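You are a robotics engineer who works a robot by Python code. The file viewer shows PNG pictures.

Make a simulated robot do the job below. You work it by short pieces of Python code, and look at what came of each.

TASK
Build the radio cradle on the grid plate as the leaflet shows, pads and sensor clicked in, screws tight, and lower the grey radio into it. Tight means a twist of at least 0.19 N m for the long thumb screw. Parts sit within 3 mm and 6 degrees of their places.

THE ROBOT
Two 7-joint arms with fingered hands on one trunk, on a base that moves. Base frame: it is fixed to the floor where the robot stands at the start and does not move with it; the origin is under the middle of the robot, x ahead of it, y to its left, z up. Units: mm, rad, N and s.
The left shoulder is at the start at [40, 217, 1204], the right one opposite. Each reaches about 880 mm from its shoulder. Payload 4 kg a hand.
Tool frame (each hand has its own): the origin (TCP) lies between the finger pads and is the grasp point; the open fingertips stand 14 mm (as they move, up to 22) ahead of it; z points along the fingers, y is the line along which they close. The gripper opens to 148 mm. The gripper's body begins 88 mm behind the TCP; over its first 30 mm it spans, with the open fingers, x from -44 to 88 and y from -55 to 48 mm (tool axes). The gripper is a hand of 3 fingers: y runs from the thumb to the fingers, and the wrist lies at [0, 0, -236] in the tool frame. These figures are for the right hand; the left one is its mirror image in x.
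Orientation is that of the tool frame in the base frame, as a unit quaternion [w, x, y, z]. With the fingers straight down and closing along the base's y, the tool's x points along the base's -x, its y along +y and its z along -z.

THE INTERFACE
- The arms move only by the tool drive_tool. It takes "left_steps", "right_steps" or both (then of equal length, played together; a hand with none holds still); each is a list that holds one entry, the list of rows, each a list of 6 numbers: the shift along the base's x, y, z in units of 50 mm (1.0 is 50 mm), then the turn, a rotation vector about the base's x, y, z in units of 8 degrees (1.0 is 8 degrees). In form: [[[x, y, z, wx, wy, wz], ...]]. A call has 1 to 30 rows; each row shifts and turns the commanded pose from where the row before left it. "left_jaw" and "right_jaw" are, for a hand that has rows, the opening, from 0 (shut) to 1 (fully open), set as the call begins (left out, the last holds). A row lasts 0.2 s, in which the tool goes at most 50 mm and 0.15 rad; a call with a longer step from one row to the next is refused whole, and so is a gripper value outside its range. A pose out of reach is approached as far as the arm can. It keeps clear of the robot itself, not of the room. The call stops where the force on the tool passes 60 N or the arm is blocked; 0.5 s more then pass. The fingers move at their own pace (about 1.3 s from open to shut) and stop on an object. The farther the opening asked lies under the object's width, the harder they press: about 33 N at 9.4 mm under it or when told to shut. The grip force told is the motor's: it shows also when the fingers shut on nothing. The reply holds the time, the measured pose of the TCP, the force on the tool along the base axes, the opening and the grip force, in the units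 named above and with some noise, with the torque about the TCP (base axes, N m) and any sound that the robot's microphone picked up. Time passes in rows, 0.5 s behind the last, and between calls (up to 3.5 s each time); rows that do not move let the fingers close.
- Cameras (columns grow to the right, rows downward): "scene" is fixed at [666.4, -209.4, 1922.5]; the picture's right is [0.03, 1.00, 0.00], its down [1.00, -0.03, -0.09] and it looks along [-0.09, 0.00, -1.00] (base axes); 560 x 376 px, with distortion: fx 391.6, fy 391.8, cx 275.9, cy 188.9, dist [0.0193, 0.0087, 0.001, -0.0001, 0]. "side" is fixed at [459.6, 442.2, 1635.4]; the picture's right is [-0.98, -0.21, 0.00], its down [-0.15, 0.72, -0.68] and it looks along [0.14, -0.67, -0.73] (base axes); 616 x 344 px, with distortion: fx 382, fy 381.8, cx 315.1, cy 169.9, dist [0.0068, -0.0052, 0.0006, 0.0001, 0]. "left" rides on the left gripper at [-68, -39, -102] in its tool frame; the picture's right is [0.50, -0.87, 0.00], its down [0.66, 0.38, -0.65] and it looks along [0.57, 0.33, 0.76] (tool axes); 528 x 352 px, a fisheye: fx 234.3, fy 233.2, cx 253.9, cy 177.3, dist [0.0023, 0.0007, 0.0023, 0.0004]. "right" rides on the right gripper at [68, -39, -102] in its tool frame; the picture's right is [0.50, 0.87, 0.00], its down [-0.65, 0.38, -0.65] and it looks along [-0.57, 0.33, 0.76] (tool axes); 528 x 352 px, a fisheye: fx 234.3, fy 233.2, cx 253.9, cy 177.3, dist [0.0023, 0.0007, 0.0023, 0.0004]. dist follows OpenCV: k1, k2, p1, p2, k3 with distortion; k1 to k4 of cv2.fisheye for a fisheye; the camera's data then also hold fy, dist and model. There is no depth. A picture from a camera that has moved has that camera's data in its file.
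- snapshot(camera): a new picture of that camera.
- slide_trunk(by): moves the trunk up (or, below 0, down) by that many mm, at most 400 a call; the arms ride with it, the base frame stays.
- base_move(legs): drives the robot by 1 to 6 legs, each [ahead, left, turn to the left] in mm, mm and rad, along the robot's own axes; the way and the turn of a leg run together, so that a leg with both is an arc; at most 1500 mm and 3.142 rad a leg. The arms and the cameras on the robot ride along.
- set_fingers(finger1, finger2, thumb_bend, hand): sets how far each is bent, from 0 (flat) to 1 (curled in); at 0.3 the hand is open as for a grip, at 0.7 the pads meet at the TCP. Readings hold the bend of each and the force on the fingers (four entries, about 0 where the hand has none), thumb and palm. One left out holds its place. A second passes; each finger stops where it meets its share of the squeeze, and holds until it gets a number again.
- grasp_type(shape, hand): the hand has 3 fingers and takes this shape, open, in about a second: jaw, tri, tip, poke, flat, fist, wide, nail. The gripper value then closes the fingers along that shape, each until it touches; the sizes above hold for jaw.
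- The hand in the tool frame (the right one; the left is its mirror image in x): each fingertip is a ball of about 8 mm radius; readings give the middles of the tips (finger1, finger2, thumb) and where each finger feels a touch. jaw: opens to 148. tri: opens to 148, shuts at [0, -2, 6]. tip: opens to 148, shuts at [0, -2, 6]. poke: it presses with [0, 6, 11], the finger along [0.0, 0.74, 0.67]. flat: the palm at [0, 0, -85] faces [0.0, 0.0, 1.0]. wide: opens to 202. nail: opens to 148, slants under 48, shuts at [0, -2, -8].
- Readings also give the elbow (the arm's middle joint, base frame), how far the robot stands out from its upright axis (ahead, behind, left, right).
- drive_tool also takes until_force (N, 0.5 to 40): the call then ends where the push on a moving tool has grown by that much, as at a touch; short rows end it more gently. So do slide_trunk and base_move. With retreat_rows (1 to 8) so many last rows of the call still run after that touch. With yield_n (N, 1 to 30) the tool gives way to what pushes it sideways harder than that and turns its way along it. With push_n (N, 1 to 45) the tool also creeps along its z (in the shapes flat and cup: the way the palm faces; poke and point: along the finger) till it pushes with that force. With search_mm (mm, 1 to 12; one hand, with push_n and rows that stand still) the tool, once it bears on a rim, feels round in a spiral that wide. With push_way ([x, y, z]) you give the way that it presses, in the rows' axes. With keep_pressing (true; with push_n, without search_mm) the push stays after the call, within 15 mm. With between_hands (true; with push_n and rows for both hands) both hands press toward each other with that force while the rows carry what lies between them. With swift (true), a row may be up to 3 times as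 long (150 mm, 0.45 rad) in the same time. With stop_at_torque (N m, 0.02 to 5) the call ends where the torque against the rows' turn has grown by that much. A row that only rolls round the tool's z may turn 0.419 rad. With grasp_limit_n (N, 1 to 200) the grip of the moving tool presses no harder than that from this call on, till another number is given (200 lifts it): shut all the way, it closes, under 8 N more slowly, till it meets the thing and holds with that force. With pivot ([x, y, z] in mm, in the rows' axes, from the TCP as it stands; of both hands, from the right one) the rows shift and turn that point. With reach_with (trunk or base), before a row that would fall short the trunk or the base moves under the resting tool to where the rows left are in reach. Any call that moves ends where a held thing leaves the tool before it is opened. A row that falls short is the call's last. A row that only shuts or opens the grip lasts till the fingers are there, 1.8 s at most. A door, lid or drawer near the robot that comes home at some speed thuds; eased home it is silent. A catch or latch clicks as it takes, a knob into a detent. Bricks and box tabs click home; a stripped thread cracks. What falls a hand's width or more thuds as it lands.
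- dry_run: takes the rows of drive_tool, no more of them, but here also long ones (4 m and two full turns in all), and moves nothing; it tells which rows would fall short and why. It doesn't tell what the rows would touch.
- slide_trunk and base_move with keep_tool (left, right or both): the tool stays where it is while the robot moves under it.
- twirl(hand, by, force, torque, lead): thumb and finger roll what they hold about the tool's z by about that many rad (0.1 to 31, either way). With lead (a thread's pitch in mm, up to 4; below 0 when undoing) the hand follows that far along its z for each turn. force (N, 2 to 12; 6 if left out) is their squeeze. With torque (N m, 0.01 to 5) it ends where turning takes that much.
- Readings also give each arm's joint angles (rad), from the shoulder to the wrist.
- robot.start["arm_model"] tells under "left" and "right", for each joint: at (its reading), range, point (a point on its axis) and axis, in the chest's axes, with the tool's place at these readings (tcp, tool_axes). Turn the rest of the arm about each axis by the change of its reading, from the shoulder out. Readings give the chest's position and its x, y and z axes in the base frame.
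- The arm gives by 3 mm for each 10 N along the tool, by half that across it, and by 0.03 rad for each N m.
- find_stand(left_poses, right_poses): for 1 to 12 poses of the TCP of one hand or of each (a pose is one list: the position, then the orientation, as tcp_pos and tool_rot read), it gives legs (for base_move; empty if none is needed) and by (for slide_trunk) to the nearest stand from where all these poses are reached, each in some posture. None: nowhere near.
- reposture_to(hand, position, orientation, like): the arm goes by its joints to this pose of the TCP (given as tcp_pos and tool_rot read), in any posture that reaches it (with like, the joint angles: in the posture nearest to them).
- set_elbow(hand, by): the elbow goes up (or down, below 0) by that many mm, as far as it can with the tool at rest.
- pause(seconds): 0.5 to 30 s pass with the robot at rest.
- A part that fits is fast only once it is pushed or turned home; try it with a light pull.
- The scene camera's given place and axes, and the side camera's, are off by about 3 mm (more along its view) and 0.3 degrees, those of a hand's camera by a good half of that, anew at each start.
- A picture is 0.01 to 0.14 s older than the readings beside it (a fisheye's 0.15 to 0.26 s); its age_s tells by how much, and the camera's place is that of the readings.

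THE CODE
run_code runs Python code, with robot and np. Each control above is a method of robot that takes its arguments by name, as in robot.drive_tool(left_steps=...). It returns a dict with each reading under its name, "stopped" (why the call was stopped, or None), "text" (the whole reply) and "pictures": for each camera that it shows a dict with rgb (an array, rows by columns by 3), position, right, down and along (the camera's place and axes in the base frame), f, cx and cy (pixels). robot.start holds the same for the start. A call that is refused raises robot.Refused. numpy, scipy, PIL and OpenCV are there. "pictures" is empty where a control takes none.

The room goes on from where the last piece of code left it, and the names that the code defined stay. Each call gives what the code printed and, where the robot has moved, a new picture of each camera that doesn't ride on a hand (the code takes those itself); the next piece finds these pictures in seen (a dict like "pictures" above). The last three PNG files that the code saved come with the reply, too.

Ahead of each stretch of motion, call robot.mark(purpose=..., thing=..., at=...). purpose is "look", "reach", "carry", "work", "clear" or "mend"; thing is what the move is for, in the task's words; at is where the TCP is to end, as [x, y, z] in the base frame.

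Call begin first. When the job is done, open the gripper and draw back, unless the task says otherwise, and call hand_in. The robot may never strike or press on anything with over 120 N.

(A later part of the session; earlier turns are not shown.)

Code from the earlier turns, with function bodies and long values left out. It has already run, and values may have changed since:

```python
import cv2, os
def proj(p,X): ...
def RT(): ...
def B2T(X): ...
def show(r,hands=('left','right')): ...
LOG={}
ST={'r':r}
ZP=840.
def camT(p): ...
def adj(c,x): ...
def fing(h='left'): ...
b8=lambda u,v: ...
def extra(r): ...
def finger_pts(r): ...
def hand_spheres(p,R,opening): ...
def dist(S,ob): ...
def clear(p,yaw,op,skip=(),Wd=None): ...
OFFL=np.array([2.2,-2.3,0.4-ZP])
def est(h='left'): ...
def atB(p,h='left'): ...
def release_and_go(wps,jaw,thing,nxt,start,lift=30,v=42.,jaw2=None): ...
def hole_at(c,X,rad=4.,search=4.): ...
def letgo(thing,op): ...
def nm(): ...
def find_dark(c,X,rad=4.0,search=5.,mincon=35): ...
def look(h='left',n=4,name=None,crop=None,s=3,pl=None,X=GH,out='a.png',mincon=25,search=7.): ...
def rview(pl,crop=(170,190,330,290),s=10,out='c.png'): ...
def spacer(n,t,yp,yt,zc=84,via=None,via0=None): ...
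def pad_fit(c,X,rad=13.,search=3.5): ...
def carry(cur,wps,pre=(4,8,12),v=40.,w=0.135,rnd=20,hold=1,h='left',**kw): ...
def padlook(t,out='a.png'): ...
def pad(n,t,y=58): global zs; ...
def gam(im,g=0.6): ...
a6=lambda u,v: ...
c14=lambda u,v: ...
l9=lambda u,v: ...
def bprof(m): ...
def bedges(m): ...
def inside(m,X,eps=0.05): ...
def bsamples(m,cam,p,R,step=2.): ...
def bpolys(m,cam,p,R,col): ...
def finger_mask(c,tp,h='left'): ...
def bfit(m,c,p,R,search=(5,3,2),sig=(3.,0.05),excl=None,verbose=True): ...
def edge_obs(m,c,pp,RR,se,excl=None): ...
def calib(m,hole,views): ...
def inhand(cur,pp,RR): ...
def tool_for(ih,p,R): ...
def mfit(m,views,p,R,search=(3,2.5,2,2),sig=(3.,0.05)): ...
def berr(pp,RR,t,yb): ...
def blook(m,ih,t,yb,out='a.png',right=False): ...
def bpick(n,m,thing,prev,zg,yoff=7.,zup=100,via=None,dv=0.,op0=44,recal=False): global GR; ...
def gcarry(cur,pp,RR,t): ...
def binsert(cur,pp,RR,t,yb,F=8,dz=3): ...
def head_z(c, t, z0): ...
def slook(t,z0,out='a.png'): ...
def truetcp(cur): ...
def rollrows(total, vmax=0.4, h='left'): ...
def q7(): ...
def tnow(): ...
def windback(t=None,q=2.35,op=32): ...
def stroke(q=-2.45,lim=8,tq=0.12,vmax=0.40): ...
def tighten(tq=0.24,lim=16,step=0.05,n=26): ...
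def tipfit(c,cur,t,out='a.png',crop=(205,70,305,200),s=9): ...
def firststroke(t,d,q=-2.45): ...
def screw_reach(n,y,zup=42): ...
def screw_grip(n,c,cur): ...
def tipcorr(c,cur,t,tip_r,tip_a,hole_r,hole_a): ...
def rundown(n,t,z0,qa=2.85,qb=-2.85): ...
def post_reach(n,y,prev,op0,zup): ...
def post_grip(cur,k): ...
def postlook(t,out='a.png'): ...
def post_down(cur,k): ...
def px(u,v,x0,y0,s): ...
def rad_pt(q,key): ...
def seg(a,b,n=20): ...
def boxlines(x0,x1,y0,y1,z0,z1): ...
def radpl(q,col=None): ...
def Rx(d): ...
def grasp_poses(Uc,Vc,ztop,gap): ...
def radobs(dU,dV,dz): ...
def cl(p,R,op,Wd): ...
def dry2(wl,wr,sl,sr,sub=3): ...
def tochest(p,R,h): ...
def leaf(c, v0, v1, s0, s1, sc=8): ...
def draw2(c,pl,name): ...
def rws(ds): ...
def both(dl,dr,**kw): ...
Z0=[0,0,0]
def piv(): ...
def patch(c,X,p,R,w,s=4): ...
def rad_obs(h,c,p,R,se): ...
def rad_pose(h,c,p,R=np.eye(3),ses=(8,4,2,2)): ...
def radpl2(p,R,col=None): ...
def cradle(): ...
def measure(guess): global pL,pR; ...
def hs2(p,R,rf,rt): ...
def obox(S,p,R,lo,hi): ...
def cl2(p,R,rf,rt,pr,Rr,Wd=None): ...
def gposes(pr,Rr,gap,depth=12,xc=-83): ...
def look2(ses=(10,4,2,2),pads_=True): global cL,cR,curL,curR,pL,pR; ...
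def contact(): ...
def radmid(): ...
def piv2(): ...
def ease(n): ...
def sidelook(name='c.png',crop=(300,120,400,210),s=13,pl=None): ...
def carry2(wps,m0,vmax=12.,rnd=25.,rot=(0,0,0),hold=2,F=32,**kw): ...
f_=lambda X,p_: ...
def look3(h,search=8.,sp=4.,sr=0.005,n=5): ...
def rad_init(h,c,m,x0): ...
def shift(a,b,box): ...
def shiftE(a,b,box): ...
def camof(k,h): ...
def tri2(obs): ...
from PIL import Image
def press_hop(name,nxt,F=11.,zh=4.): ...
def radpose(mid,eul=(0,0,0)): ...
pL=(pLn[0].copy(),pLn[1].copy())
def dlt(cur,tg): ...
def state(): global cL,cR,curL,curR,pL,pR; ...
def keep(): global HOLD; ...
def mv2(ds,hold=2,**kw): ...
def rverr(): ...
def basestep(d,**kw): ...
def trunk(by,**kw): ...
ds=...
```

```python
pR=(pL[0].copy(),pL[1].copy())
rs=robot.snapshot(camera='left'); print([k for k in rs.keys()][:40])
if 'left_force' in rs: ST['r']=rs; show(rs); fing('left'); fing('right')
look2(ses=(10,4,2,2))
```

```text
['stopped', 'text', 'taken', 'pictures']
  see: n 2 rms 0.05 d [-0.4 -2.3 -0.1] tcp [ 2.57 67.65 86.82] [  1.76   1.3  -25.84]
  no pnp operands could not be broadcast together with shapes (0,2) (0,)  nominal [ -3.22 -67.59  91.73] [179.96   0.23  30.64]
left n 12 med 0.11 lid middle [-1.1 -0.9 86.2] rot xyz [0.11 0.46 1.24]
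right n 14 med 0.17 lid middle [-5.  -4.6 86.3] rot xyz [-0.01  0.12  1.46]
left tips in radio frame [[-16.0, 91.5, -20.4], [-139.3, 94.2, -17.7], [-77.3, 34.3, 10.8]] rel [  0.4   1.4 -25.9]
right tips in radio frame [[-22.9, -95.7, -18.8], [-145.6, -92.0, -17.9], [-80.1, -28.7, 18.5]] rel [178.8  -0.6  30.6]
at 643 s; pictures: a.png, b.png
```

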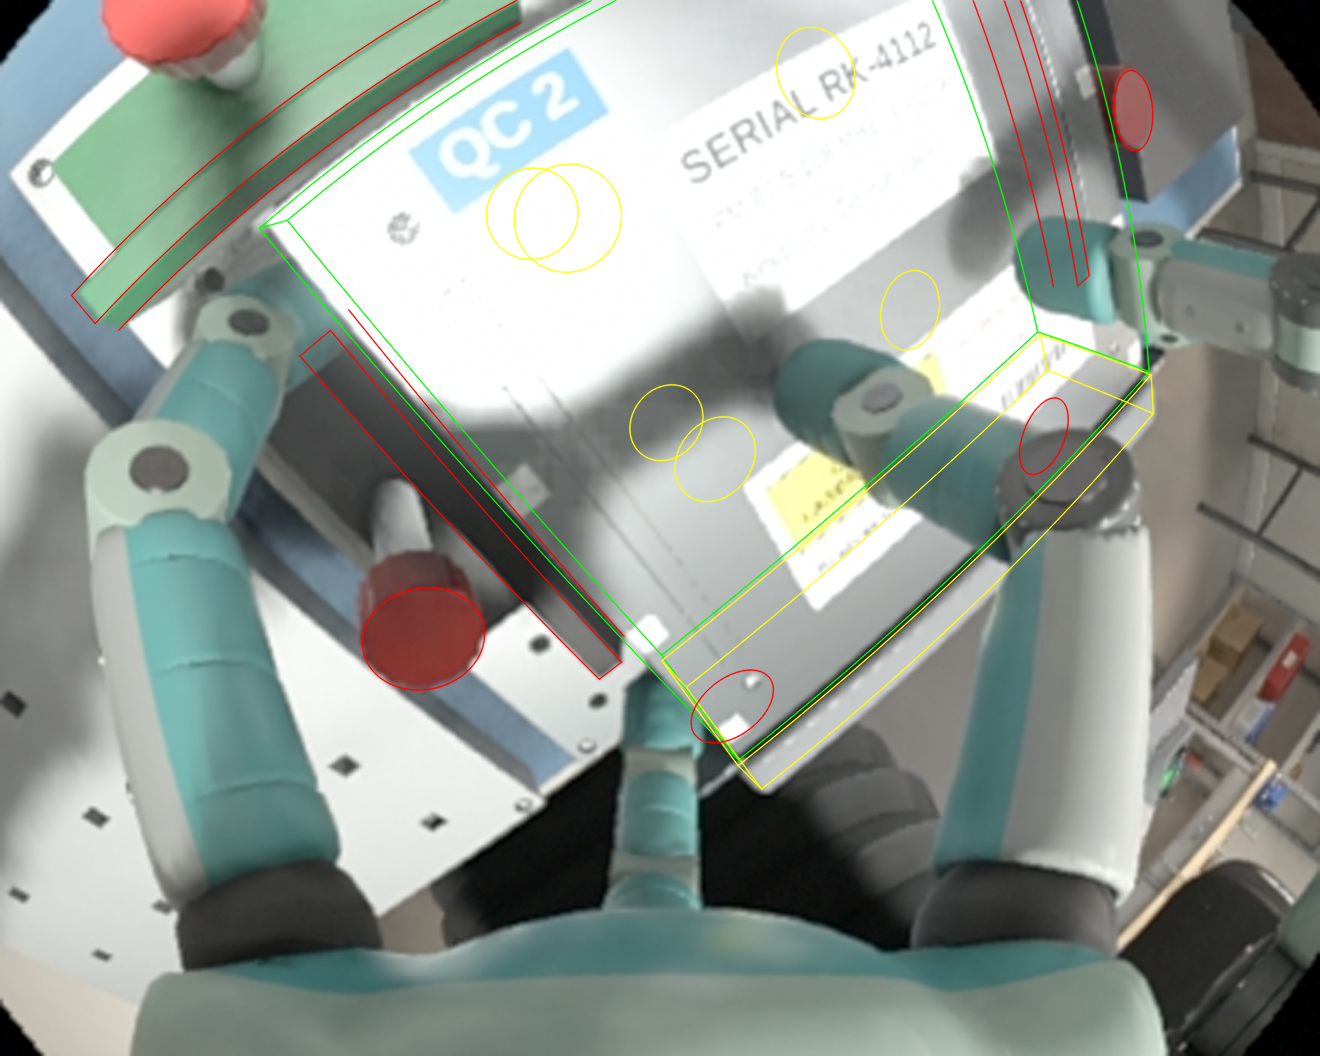

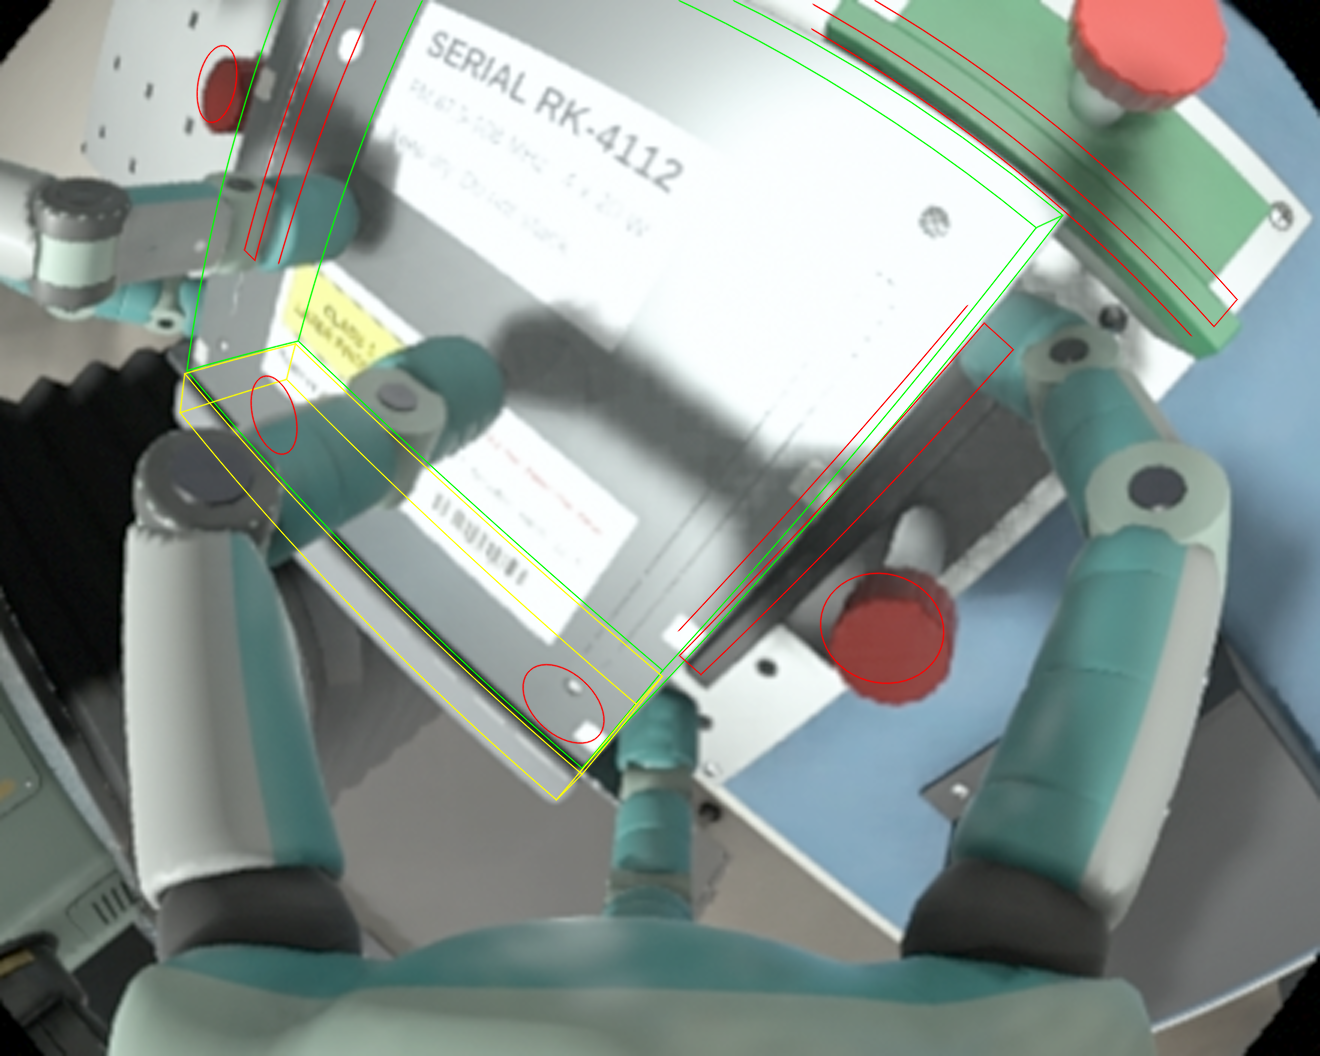

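```python
robot.mark(purpose='clear',thing='grey radio',at=atB([0,125,185]))
prof=[(3,0),(4,0),(4,1),(4,4),(5,10),(7,18),(9,24),(9,22),(6,14),(2,5)]
r=both([[0,a,b] for a,b in prof]+[Z0[:3]],[[0,-a,b] for a,b in prof]+[Z0[:3]])
pL=radpose([-1,-0.9,86.2],(0,0.3,1.2)); pR=radpose([-2.5,-1,86.2],(0,0.2,1.2))
cL,curL=look3('left'); cR,curR=look3('right')
for h,c,P in (('left',cL,pL),('right',cR,pR)):
    try:
        P=rad_pose(h,c,*P,ses=(8,3,2,2))
        if h=='left': pL=P
        else: pR=P
    except Exception as e: print(h,'no radio fit',e)
draw2(cL,radpl2(*pL)+cradle(),'a.png'); draw2(cR,radpl2(*pR)+cradle(),'b.png')
```

```text
t 644.3 stopped: stopped in row 4 (left hand): the held thing left the tool; the commanded pose is now the measured one
left T [  0.2  75.9 927.8] ypr [  1.4   1.2 -26.1] F [-0.6  5.4  2.3] M [0.09 0.06 0.02] w 71.5 g 2.6 q [ 1.56  0.24 -1.51  1.75 -1.93  1.39 -0.44]
right T [ -4.5 -68.4 931.8] ypr [180.    0.5  30.9] F [0.3 0.2 0.1] M [-0.02  0.02 -0.01] w 77.9 g 0.0 q [ 1.45  1.14 -1.38  1.89 -1.65  1.56 -1.33]
   left_touch : [[-58.2, 22.8, 12.2], [60.9, 22.8, 10.6], None]
   stops so far : 1, the hardest at 63 N
   stopped in row 4 (left hand) : the held thing left the tool; the commanded pose is now the measured one
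  tips [[-58.1, 28.1, 8.9], [62.1, 28.7, 7.2], [-0.2, -36.0, 6.6]] ff [2.9, 2.2, 0.1, 0.0, 0.0, 0.0]
  tips [[59.9, 35.3, 5.7], [-64.7, 41.3, 4.0], [0.4, -36.2, 6.3]] ff [0.0, 0.0, 0.0, 0.0, 0.1, 0.0]
  see left n 2 rms 0.01 d [ 0.6  1.3 -0.5] [ 0.02 -0.02 -0.03]
  see right n 1 rms 0.0 d [ 2.6 -0.5 -1.7] [-0.   -0.06  0.01]
left n 13 med 0.11 lid middle [-0.3  0.2 85.9] rot xyz [0.04 0.3  1.18]
right n 14 med 0.12 lid middle [-2.   0.5 85.2] rot xyz [0.08 0.15 1.55]
at 644 s; pictures: scene, side, a.png, b.png
```

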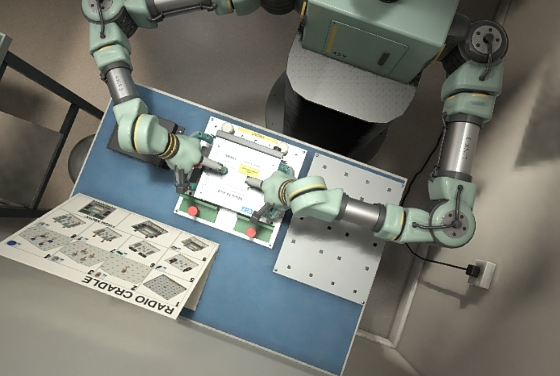

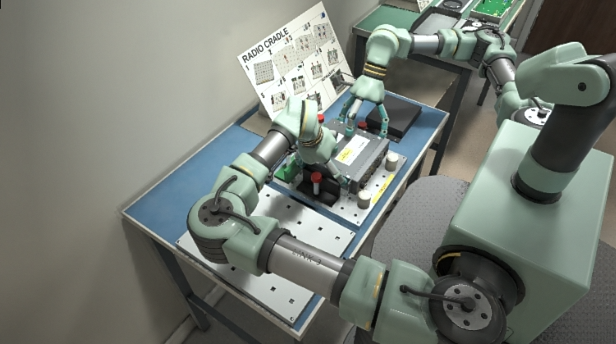

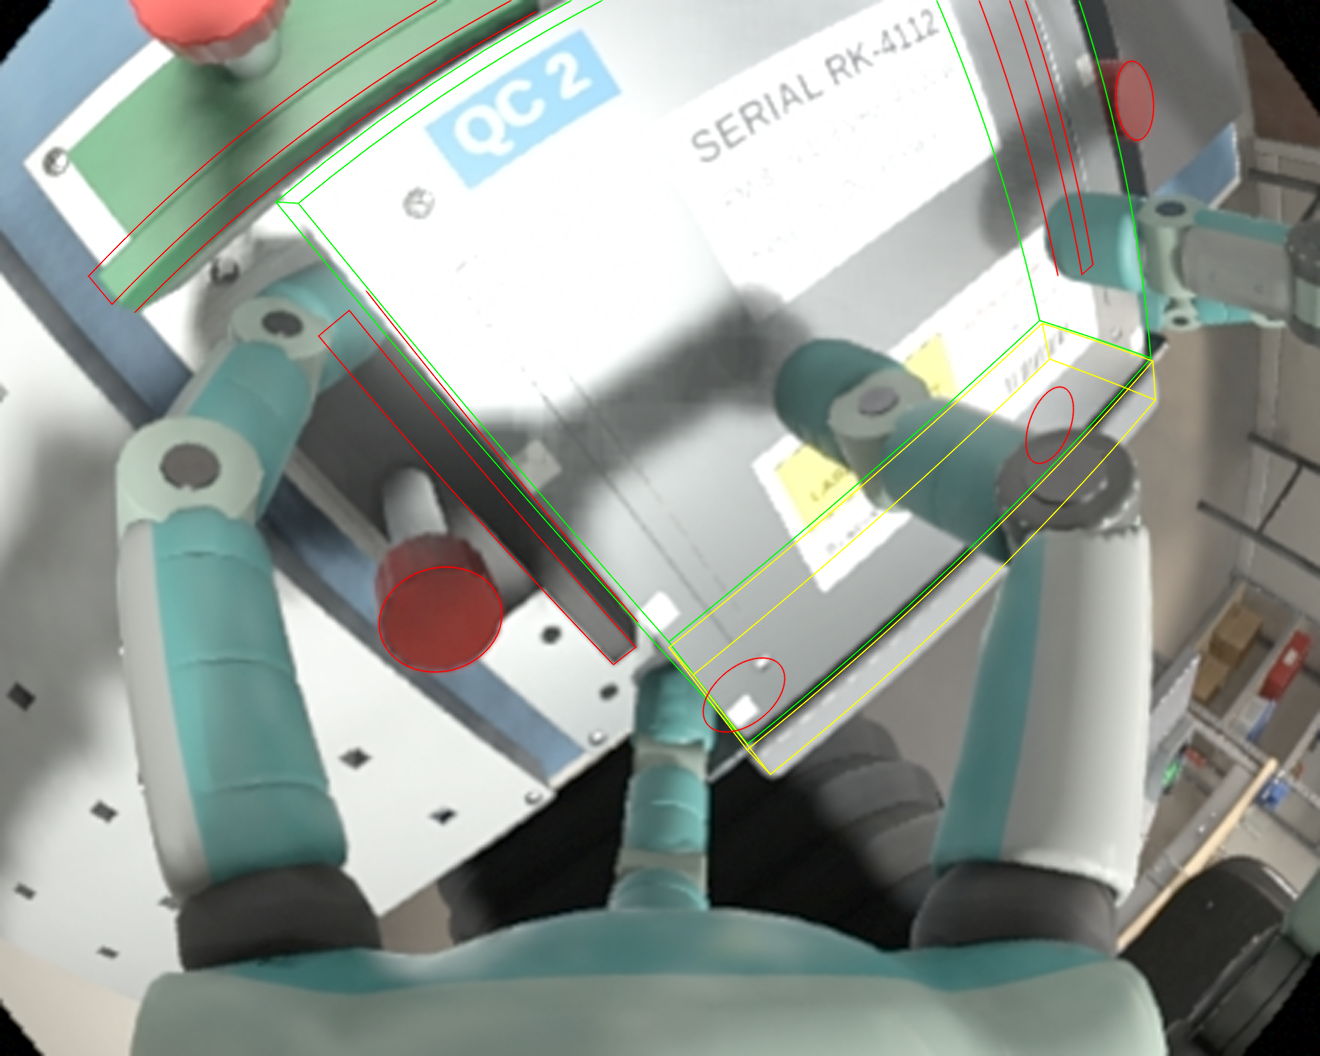

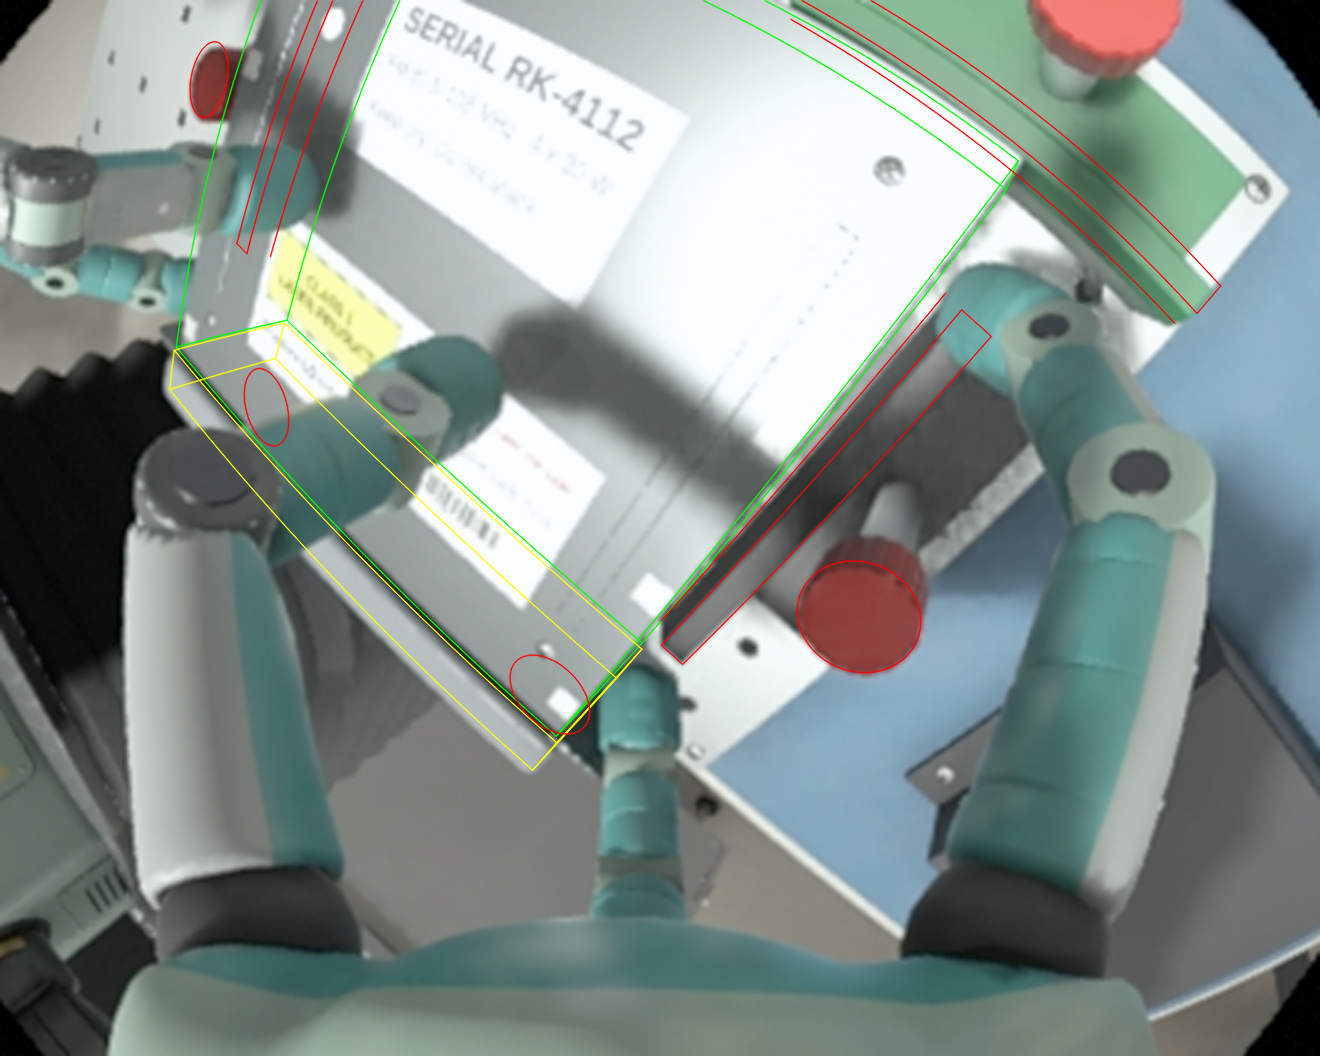

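```python
r=robot.set_fingers(finger1=0.34,finger2=0.34,hand='left'); ST['r']=r; show(r); fing('left'); fing('right')
prof=[(3,0),(4,2),(5,8),(6,16),(8,24),(8,24),(7,17),(3,7)]
r=both([[0,a,b] for a,b in prof]+[Z0[:3]],[[0,-a,b] for a,b in prof]+[Z0[:3]])
cL,curL=look3('left'); cR,curR=look3('right')
for h,c,P in (('left',cL,pL),('right',cR,pR)):
    try:
        P=rad_pose(h,c,*P,ses=(8,3,2,2))
        if h=='left': pL=P
        else: pR=P
    except Exception as e: print(h,'no radio fit',e)
draw2(cL,radpl2(*pL)+cradle(),'a.png'); draw2(cR,radpl2(*pR)+cradle(),'b.png')
```

```text
t 646.0 stopped: None
left T [ -1.5  71.9 930. ] ypr [  1.5   0.9 -26.4] F [ 0.2 -0.3 -0.8] M [-0.02  0.01  0.  ] w 81.7 g 0.1 q [ 1.56  0.23 -1.51  1.75 -1.93  1.38 -0.43]
right T [ -3.1 -69.8 931.4] ypr [179.8   0.5  30.8] F [-0.5 -0.5 -0.3] M [ 0.03 -0.02  0.03] w 77.2 g 0.0 q [ 1.45  1.14 -1.38  1.89 -1.65  1.56 -1.33]
  tips [[-64.2, 36.5, 6.4], [63.5, 36.5, 6.1], [0.3, -34.6, 5.5]] ff [0.0, 0.0, 0.0, 0.0, 0.0, 0.0]
  tips [[59.9, 35.3, 5.7], [-60.0, 33.9, 5.9], [0.4, -36.2, 6.3]] ff [0.1, 0.1, 0.0, 0.1, 0.1, 0.1]
t 648.4 stopped: None
left T [  -0.6  116.  1027.6] ypr [  1.5   0.9 -26.4] F [ 0.1  0.7 -1.2] M [ 0.01 -0.04 -0.01] w 81.7 g 0.1 q [ 1.73  0.34 -1.42  1.78 -1.77  1.52 -0.52]
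right T [  -4.4 -113.5 1030.2] ypr [180.    0.5  30.9] F [ 1.2 -0.1 -0.1] M [-0.01  0.02  0.03] w 77.4 g 0.1 q [ 1.66  1.16 -1.35  1.76 -1.64  1.88 -1.51]
   stops so far : 1, the hardest at 63 N
  tips [[-64.2, 36.5, 6.4], [64.7, 36.4, 6.6], [0.3, -34.6, 5.5]] ff [0.1, 0.0, 0.1, 0.0, 0.1, 0.1]
  tips [[59.9, 35.3, 5.7], [-60.0, 33.9, 5.9], [0.4, -36.2, 6.3]] ff [0.0, 0.0, 0.0, 0.1, 0.0, 0.0]
  see left n 2 rms 0.03 d [-0.6 -0.3 -0.6] [-0.01 -0.01 -0.02]
  see right n 2 rms 0.02 d [ 3.  -0.5 -1.7] [-0.02 -0.09  0.03]
left n 14 med 0.2 lid middle [-0.3  0.6 88. ] rot xyz [-0.38  0.22  0.11]
right n 14 med 0.15 lid middle [-1.3 -1.1 87. ] rot xyz [-0.08  0.11  0.32]
at 648 s; pictures: scene, side, a.png, b.png
```

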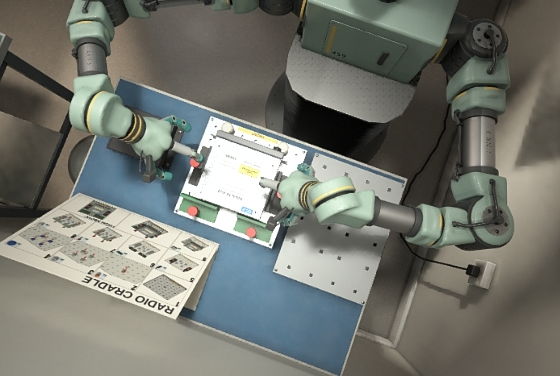

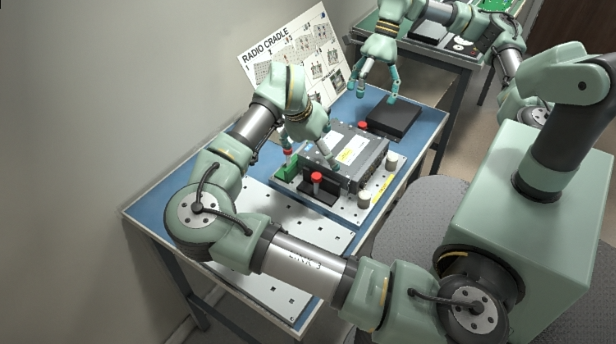

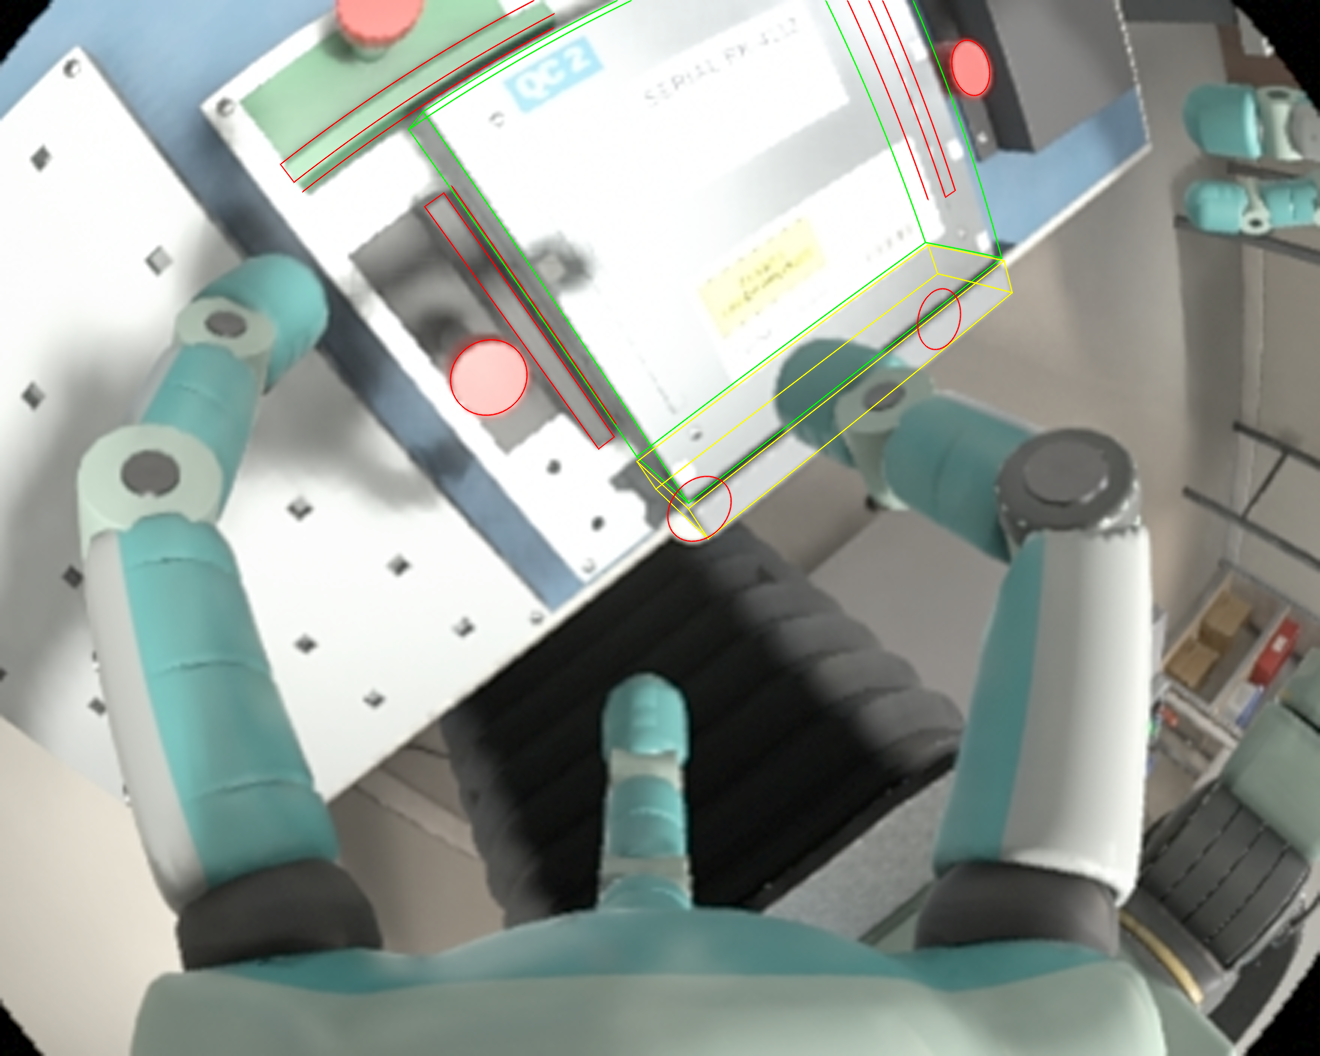

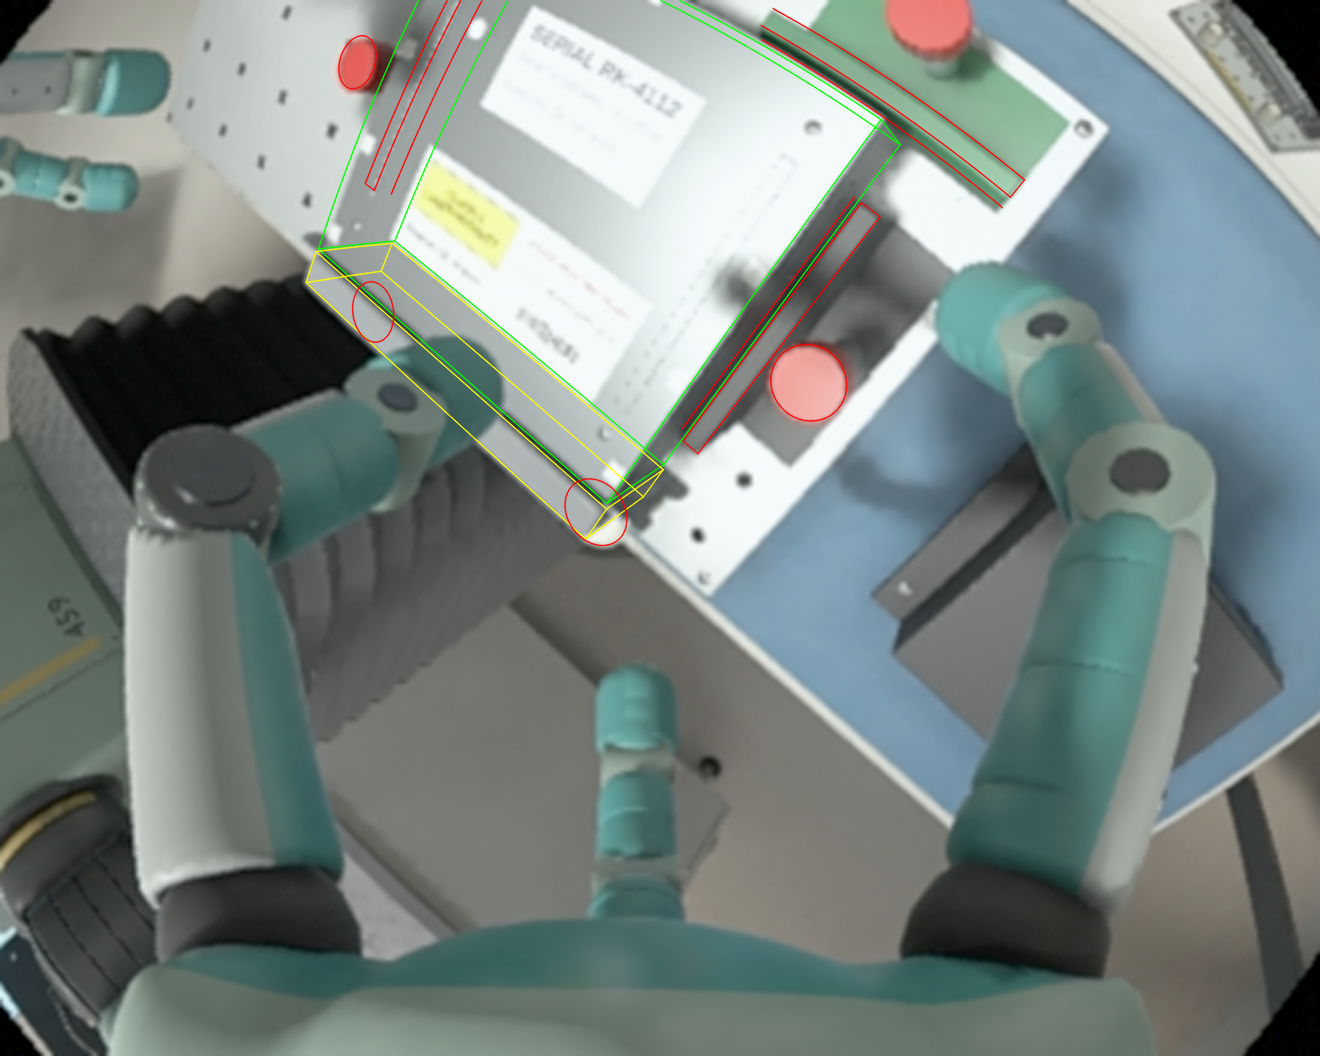

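```python
ks=list(LOG.keys()); print(ks)
X=np.array([0,-120,77.])
for k in ks:
    p=LOG[k]
    if p.get('model')!='fisheye': continue
    c=camT(p); c=adj(c,np.r_[OFFL+[0,0,ZP],0,0,0])
    try:
        u=proj(c,X)[0]; pos=B2T(p['position'])-[0,0,ZP]; d=X-pos; D=np.linalg.norm(d)
        al=RT().T@p['along']
        if 15<u[0]<513 and 15<u[1]<337 and D<230 and d@al>0: print(k,u.round(0),'dist',D.round(0),'from vertical',np.degrees(np.arccos(-d[2]/D)).round(0),pos.round(0))
    except Exception as e: print(k,e)
```

```text
['L1', 'R1', 'D1', 'S1', 'R2', 'L2', 'R3', 'L3', 'L4', 'L5', 'L6', 'L7', 'L8', 'L9', 'L10', 'L11', 'L12', 'L13', 'L14', 'L15', 'L16', 'L17', 'L18', 'L19', 'L20', 'L21', 'L22', 'L23', 'L24', 'L25', 'L26', 'L27', 'L28', 'L29', 'L30', 'L31', 'L32', 'L33', 'L34', 'L35', 'L36', 'L37', 'L38', 'L39', 'L40', 'L41', 'L42', 'L43', 'L44', 'L45', 'L46', 'L47', 'L48', 'L49', 'L50', 'L51', 'L52', 'L53', 'L54', 'L55', 'L56', 'L57', 'L58', 'L59', 'L60', 'L61', 'L62', 'L63', 'L64', 'L65', 'L66', 'L67', 'L68', 'L69', 'RS1', 'L70', 'L71', 'L72', 'L73', 'L74', 'L75', 'L76', 'L77', 'L78', 'L79', 'L80', 'L81', 'L82', 'L83', 'L84', 'L85', 'L86', 'L87', 'L88', 'L89', 'L90', 'L91', 'L92', 'L93', 'L94', 'L95', 'L96', 'L97', 'L98', 'L99', 'L100', 'L101', 'R9', 'S9', 'D9', 'L102', 'L103', 'L104', 'L105', 'L106', 'L107', 'L108', 'L109', 'D10', 'S10', 'L110', 'L111', 'L112', 'L113', 'L114', 'L115', 'L116', 'L117', 'L118', 'L119', 'L120', 'L121', 'L122', 'L123', 'L124', 'L125', 'L126', 'L127', 'L128', 'L129', 'L130', 'L131', 'L132', 'L133', 'L134', 'L135', 'L136', 'L137', 'L138', 'L139', 'L140', 'L141', 'L142', 'L143', 'L144', 'L145', 'L146', 'L147', 'L148', 'L149', 'L150', 'L151', 'L152', 'L153', 'L154', 'L155', 'L156']
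L5 [398. 262.] dist 186.0 from vertical 70.0 [ 66.  42. 141.]
L6 [402. 276.] dist 183.0 from vertical 73.0 [ 67.  42. 130.]
L7 [410. 289.] dist 176.0 from vertical 76.0 [ 63.  39. 120.]
L8 [408. 289.] dist 176.0 from vertical 76.0 [ 64.  39. 120.]
L11 [369. 256.] dist 166.0 from vertical 66.0 [ -3.  31. 145.]
L12 [375. 283.] dist 158.0 from vertical 72.0 [ -2.  31. 126.]
L19 [327. 274.] dist 172.0 from vertical 67.0 [106.  -2. 145.]
L20 [331. 309.] dist 168.0 from vertical 75.0 [110.  -0. 119.]
L23 [507. 179.] dist 188.0 from vertical 69.0 [112.  16. 144.]
L29 [325. 260.] dist 178.0 from vertical 63.0 [106.  -1. 157.]
L30 [329. 280.] dist 171.0 from vertical 68.0 [106.  -2. 141.]
L33 [414. 198.] dist 148.0 from vertical 59.0 [ 28.   3. 154.]
L34 [424. 212.] dist 137.0 from vertical 63.0 [ 26.  -1. 140.]
L41 [455. 224.] dist 216.0 from vertical 69.0 [ 27.  80. 155.]
L42 [464. 237.] dist 210.0 from vertical 72.0 [ 26.  79. 141.]
L46 [223. 195.] dist 124.0 from vertical 47.0 [-68. -61. 162.]
L47 [220. 222.] dist 112.0 from vertical 53.0 [-67. -61. 144.]
L60 [467.  21.] dist 89.0 from vertical 46.0 [  61. -140.  139.]
L61 [394.  19.] dist 156.0 from vertical 31.0 [  79. -133.  211.]
L64 [250. 134.] dist 148.0 from vertical 29.0 [  62. -157.  206.]
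L65 [252. 153.] dist 125.0 from vertical 33.0 [  59. -155.  182.]
L66 [255. 160.] dist 129.0 from vertical 36.0 [  66. -156.  181.]
L67 [255. 161.] dist 127.0 from vertical 36.0 [  66. -156.  179.]
L68 [255. 161.] dist 127.0 from vertical 36.0 [  66. -156.  179.]
L69 [250. 164.] dist 131.0 from vertical 39.0 [-53. -57. 179.]
RS1 [250. 164.] dist 131.0 from vertical 39.0 [-53. -57. 179.]
L70 [250. 161.] dist 128.0 from vertical 38.0 [ -61. -168.  178.]
L71 [253. 162.] dist 127.0 from vertical 38.0 [ -61. -169.  177.]
L72 [250. 163.] dist 127.0 from vertical 38.0 [ -62. -167.  177.]
L73 [255. 165.] dist 127.0 from vertical 38.0 [  77. -113.  178.]
L74 [256. 165.] dist 127.0 from vertical 38.0 [  75. -139.  178.]
L86 [439. 161.] dist 177.0 from vertical 55.0 [ 142. -149.  179.]
L87 [457. 107.] dist 159.0 from vertical 50.0 [ 118. -153.  179.]
L102 [ 94. 237.] dist 128.0 from vertical 35.0 [  32. -186.  182.]
L104 [ 75. 254.] dist 136.0 from vertical 42.0 [  32. -205.  178.]
L106 [ 86. 230.] dist 146.0 from vertical 36.0 [  32. -200.  194.]
L109 [307. 150.] dist 192.0 from vertical 22.0 [  72. -109.  255.]
L111 [292. 140.] dist 185.0 from vertical 22.0 [  67. -131.  249.]
L113 [283. 113.] dist 183.0 from vertical 22.0 [ 27. -55. 247.]
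L114 [347.  38.] dist 226.0 from vertical 59.0 [ 31.  71. 193.]
L115 [303. 127.] dist 183.0 from vertical 30.0 [ 28. -34. 236.]
L116 [339.  42.] dist 229.0 from vertical 57.0 [ 33.  70. 201.]
L117 [298. 121.] dist 190.0 from vertical 28.0 [ 28. -36. 246.]
L118 [322.  40.] dist 212.0 from vertical 34.0 [ 46. -10. 252.]
L119 [287.  97.] dist 181.0 from vertical 13.0 [  41. -126.  254.]
L120 [202. 107.] dist 184.0 from vertical 12.0 [  39. -121.  256.]
L121 [172.  23.] dist 227.0 from vertical 38.0 [  37. -254.  256.]
L122 [202. 107.] dist 184.0 from vertical 12.0 [  39. -121.  256.]
L123 [172.  23.] dist 227.0 from vertical 38.0 [  37. -254.  256.]
L124 [202. 107.] dist 184.0 from vertical 12.0 [  39. -121.  256.]
L125 [172.  23.] dist 227.0 from vertical 38.0 [  37. -254.  256.]
L126 [458.  93.] dist 212.0 from vertical 64.0 [105.  40. 170.]
L127 [171.  21.] dist 227.0 from vertical 38.0 [  35. -255.  256.]
L128 [458.  93.] dist 212.0 from vertical 64.0 [105.  40. 170.]
L130 [437.  72.] dist 156.0 from vertical 58.0 [ 65.  -5. 159.]
L131 [397. 153.] dist 160.0 from vertical 55.0 [107. -43. 168.]
L132 [171.  21.] dist 228.0 from vertical 38.0 [  35. -256.  257.]
L133 [216.  96.] dist 174.0 from vertical 19.0 [  52. -146.  241.]
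L135 [195. 117.] dist 173.0 from vertical 26.0 [  57. -169.  232.]
L136 [187.  27.] dist 230.0 from vertical 68.0 [  75. -319.  163.]
L137 [195. 118.] dist 184.0 from vertical 22.0 [  57. -158.  248.]
L139 [190. 138.] dist 204.0 from vertical 19.0 [  65. -127.  271.]
L141 [254.  94.] dist 215.0 from vertical 25.0 [ 67. -58. 271.]
L144 [350. 170.] dist 212.0 from vertical 21.0 [ 63. -81. 276.]
L146 [345. 193.] dist 171.0 from vertical 26.0 [ 63. -79. 230.]
L148 [332. 209.] dist 142.0 from vertical 31.0 [ 64. -84. 198.]
L150 [332. 213.] dist 142.0 from vertical 32.0 [ 65. -82. 198.]
L152 [332. 213.] dist 142.0 from vertical 32.0 [ 65. -82. 198.]
L154 [329. 206.] dist 141.0 from vertical 30.0 [ 63. -87. 199.]
L156 [311. 127.] dist 228.0 from vertical 16.0 [  63. -131.  296.]
at 648 s; pictures: none, as the robot has not moved
```

```python
from PIL import ImageDraw
def headview(k,X,w=20,s=8):
    p=LOG[k]; c=adj(camT(p),np.r_[OFFL+[0,0,ZP],0,0,0])
    a,b=np.meshgrid(np.arange(-w*s,w*s+1)/s,np.arange(-w*s,w*s+1)/s)
    P_=np.c_[X[0]-b.ravel(),X[1]-a.ravel(),np.full(a.size,X[2])]
    uv=proj(c,P_).reshape(a.shape+(2,)).astype(np.float32)
    return cv2.remap(p['rgb'],uv[...,0],uv[...,1],cv2.INTER_LANCZOS4,borderMode=cv2.BORDER_REPLICATE)
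ks=['L73','L74','L86','L87','L102','L104','L106','L109','L111','L113','L131','L144','L146','L148','L154','L156']
ims=[]
for k in ks:
    im=Image.fromarray(headview(k,X)); ImageDraw.Draw(im).text((4,4),k,fill=(255,255,0)); ims.append(np.array(im))
Image.fromarray(np.vstack([np.hstack(ims[i*4:i*4+4]) for i in range(4)])).save('a.png')
```

```text
at 648 s; pictures: a.png
```

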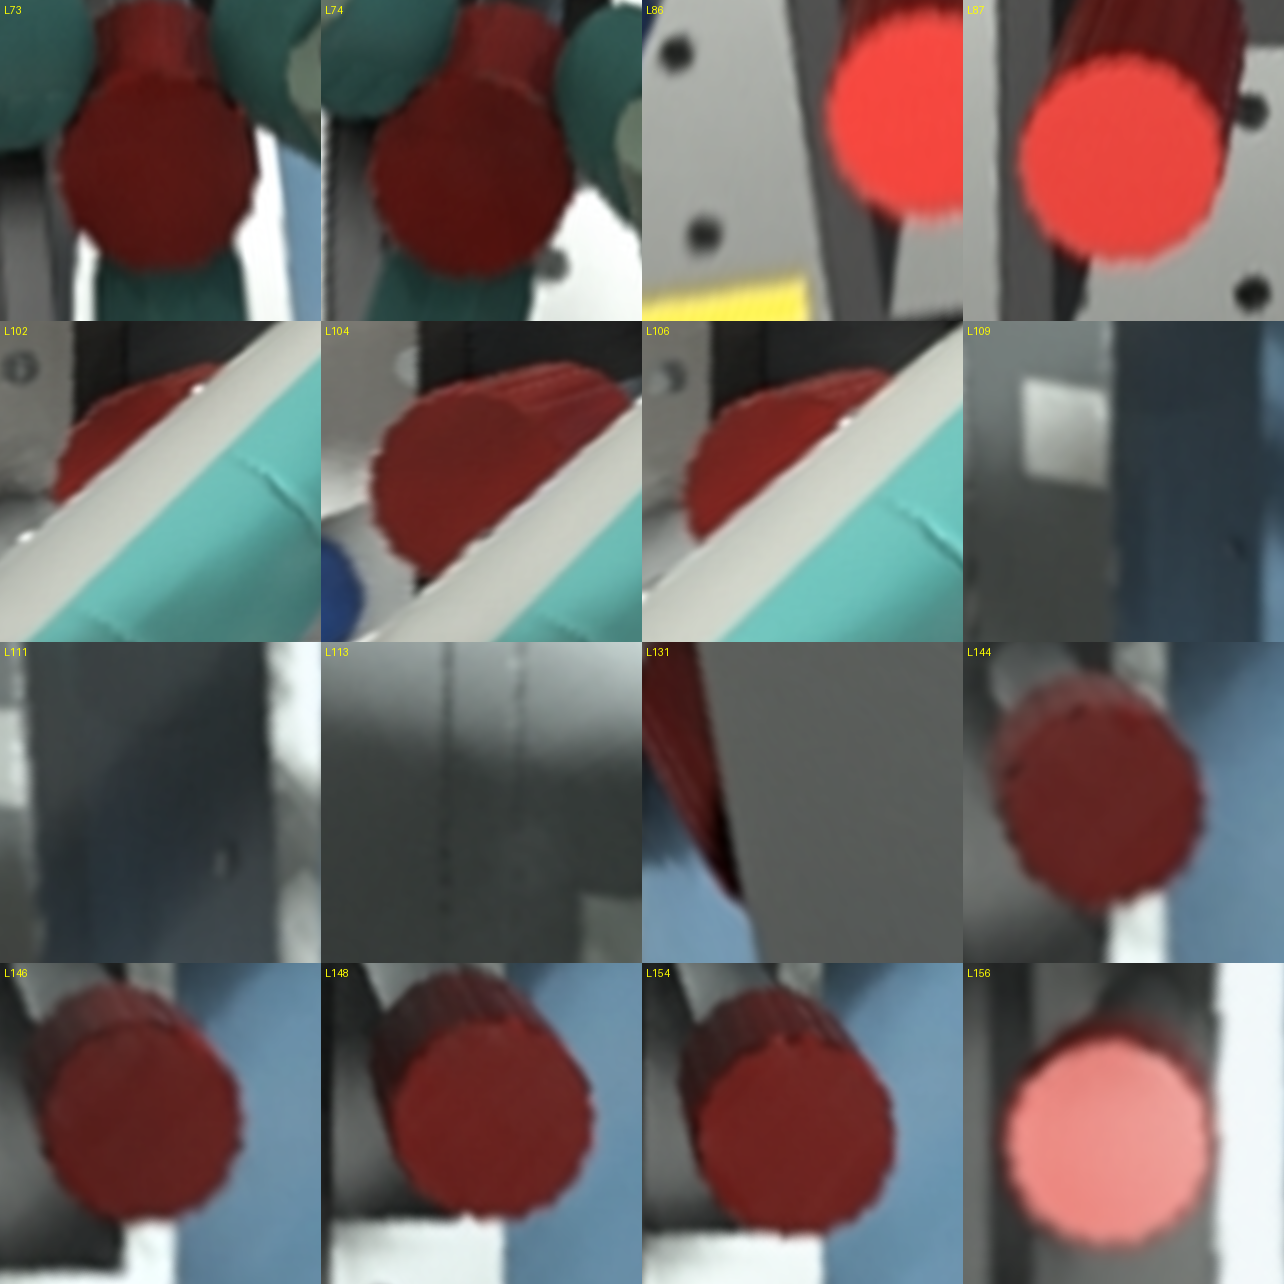

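```python
from scipy import ndimage as ndi
def outline(k,ctr,arcs,ch,X=X):
    im=headview(k,X,w=24).astype(float); s=8
    g=ch(im); cx,cy=ctr[0]+32,ctr[1]+32
    th=np.radians(np.concatenate([np.arange(a,b,1.) for a,b in arcs]))
    for it in range(4):
        rr_=np.arange(84,118,0.5); xs=cx+np.outer(np.cos(th),rr_); ys=cy-np.outer(np.sin(th),rr_)
        pr_=ndi.map_coordinates(ndi.gaussian_filter(g,1.5),[ys,xs],order=1)
        d=np.abs(np.diff(pr_,axis=1))**3; rad=(d*(rr_[1:]+rr_[:-1])/2).sum(1)/d.sum(1)
        A=np.c_[np.ones_like(th),np.cos(th),np.sin(th)]; 
        co=np.linalg.lstsq(np.r_[A,[[30,0,0]]],np.r_[rad,30*100.5],rcond=None)[0] if np.ptp(th)<3.5 else np.linalg.lstsq(A,rad,rcond=None)[0]
        cx+=co[1]; cy-=co[2]
    res=rad-A@co
    out=[]
    for a,b in arcs:
        m=(np.degrees(th)>=a-.1)&(np.degrees(th)<b-.1); res[m]-=ndi.gaussian_filter1d(res[m],9,mode='reflect')
    return th,res/s,co[0]/s
red=lambda im:im[...,0]; lum=lambda im:im@[.3,.59,.11]; gb=lambda im:im[...,1]+im[...,2]
specs={'L86':((288,118),[(100,270)],red),'L87':((158,160),[(20,250)],red),'L104':((150,165),[(130,240)],lum),'L74':((152,178),[(-70,-10)],lum),
       'L146':((142,158),[(-120,30)],gb),'L148':((172,157),[(-130,20)],gb),'L150':((172,162),[(-130,20)],gb),'L154':((152,175),[(-130,20)],gb),'L144':((140,165),[(-110,40)],gb),'L156':((146,178),[(0,360)],red)}
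O={}
for k,(c_,arcs,ch) in specs.items():
    th,res,R_=outline(k,c_,arcs,ch); O[k]=(th,res)
    amp={N:abs((res*np.exp(-1j*N*th)).mean())*2 for N in range(12,40)}; Nb=max(amp,key=amp.get)
    print(k,'R',R_.round(1),'best N',Nb,round(amp[Nb],3),'rms',res.std().round(3),{N:(round(amp[N],2),round(float(-np.degrees(np.angle((res*np.exp(-1j*N*th)).mean()))/N%(360/N)),1)) for N in (18,20,22,24)})
import matplotlib; matplotlib.use('Agg'); import matplotlib.pyplot as plt
plt.figure(figsize=(14,8))
for i,(k,(th,res)) in enumerate(O.items()): plt.plot(np.degrees(th)%360,res+i*0.8,'.',ms=3); plt.text(362,i*0.8,k)
plt.savefig('a.png')
```

```text
Traceback (most recent call last):
  File "code168", line 4, in outline
    im=headview(k,X,w=24).astype(float); s=8
       ~~~~~~~~^^^^^^^^^^
  File "code167", line 4, in headview
    p=LOG[k]; c=adj(camT(p),np.r_[OFFL+[0,0,ZP],0,0,0])
                    ~~~~^^^
  File "code10", line 7, in camT
    q=dict(p); q['position']=B2T(p['position'])-[0,0,ZP]
                             ~~~^^^^^^^^^^^^^^^
  File "code5", line 5, in B2T
    def B2T(X): return (np.array(X,float)-O)@RT()
                        ~~~~~~~~~~~~~~~~~^~
TypeError: unsupported operand type(s) for -: 'float' and 'dict'
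at 648 s; pictures: none, as the robot has not moved
```

```python
S_=[([598.3,-278.2,900.5],[38.4,45.1,900.5]),([424.8,-528.3,986.7],[-30.9,-251.3,986.7]),([533.3,-258.2,899.7],[-29.4,39.8,899.7]),([490.0,-436.1,1005.3],[-4.2,-141.6,1005.3]),([440.8,-552.3,1010.1],[-7.1,-267.7,1010.1])]
Os=np.array([np.array(a)-RT()@np.array(b) for a,b in S_]); print(Os.round(2)); O=Os.mean(0); O[2]=0
show(ST['r'])
OUT={}
for k,(c_,arcs,ch) in specs.items():
    th,res,R_=outline(k,c_,arcs,ch); OUT[k]=(th,res)
    amp={N:abs((res*np.exp(-1j*N*th)).mean())*2 for N in range(12,40)}; Nb=max(amp,key=amp.get)
    print(k,'R',R_.round(1),'best N',Nb,round(amp[Nb],3),'rms',res.std().round(3),{N:(round(float(amp[N]),2),round(float(-np.degrees(np.angle((res*np.exp(-1j*N*th)).mean()))/N%(360/N)),1)) for N in (18,20,22,24)})
im=Image.new('RGB',(1500,900),'white'); d_=ImageDraw.Draw(im)
for a in range(0,361,30): d_.line([(20+a*4,0),(20+a*4,900)],fill=(220,220,220))
for i,(k,(th,res)) in enumerate(OUT.items()):
    d_.text((1460,45+i*85),k,fill=(0,0,0))
    for t_,v_ in zip(np.degrees(th)%360,res): d_.ellipse([18+t_*4,48+i*85-v_*100,22+t_*4,52+i*85-v_*100],fill=(200,0,0) if i<4 else (0,0,200))
im.save('a.png')
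```

```text
[[ 545.99 -306.      0.  ]
 [ 546.04 -306.02    0.  ]
 [ 545.98 -306.03    0.  ]
 [ 546.03 -305.99    0.  ]
 [ 545.95 -306.01    0.  ]]
t 648.4 stopped: None
left T [  -0.6  116.1 1027.6] ypr [  1.5   0.9 -26.4] F [ 0.1  0.7 -1.2] M [ 0.01 -0.04 -0.01] w 81.7 g 0.1 q [ 1.73  0.34 -1.42  1.78 -1.77  1.52 -0.52]
right T [  -4.4 -113.5 1030.2] ypr [180.    0.5  30.9] F [ 1.2 -0.1 -0.1] M [-0.01  0.02  0.03] w 77.4 g 0.1 q [ 1.66  1.16 -1.35  1.76 -1.64  1.88 -1.51]
L86 R 12.6 best N 18 0.085 rms 0.103 {18: (0.08, 11.0), 20: (0.04, 11.4), 22: (0.05, 3.6), 24: (0.01, 3.4)}
L87 R 12.9 best N 18 0.108 rms 0.107 {18: (0.11, 4.7), 20: (0.02, 7.7), 22: (0.01, 11.1), 24: (0.02, 13.9)}
L104 R 12.6 best N 19 0.24 rms 0.263 {18: (0.16, 1.6), 20: (0.23, 3.6), 22: (0.03, 6.3), 24: (0.08, 13.8)}
L74 R 12.6 best N 12 0.62 rms 0.688 {18: (0.3, 9.4), 20: (0.11, 5.7), 22: (0.19, 5.6), 24: (0.34, 2.2)}
L146 R 12.6 best N 19 0.137 rms 0.18 {18: (0.11, 6.7), 20: (0.08, 0.9), 22: (0.07, 4.9), 24: (0.02, 13.6)}
L148 R 12.6 best N 18 0.136 rms 0.196 {18: (0.14, 7.3), 20: (0.06, 0.5), 22: (0.08, 3.2), 24: (0.05, 6.3)}
L150 R 12.6 best N 12 0.151 rms 0.219 {18: (0.1, 4.0), 20: (0.09, 17.7), 22: (0.03, 4.1), 24: (0.05, 4.2)}
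L154 R 12.6 best N 19 0.103 rms 0.171 {18: (0.07, 6.3), 20: (0.09, 0.3), 22: (0.02, 4.3), 24: (0.03, 7.6)}
L144 R 12.6 best N 16 0.14 rms 0.171 {18: (0.03, 0.9), 20: (0.06, 3.5), 22: (0.04, 11.2), 24: (0.08, 1.6)}
L156 R 12.7 best N 18 0.084 rms 0.115 {18: (0.08, 3.2), 20: (0.03, 1.3), 22: (0.01, 16.3), 24: (0.01, 7.9)}
at 648 s; pictures: a.png
```

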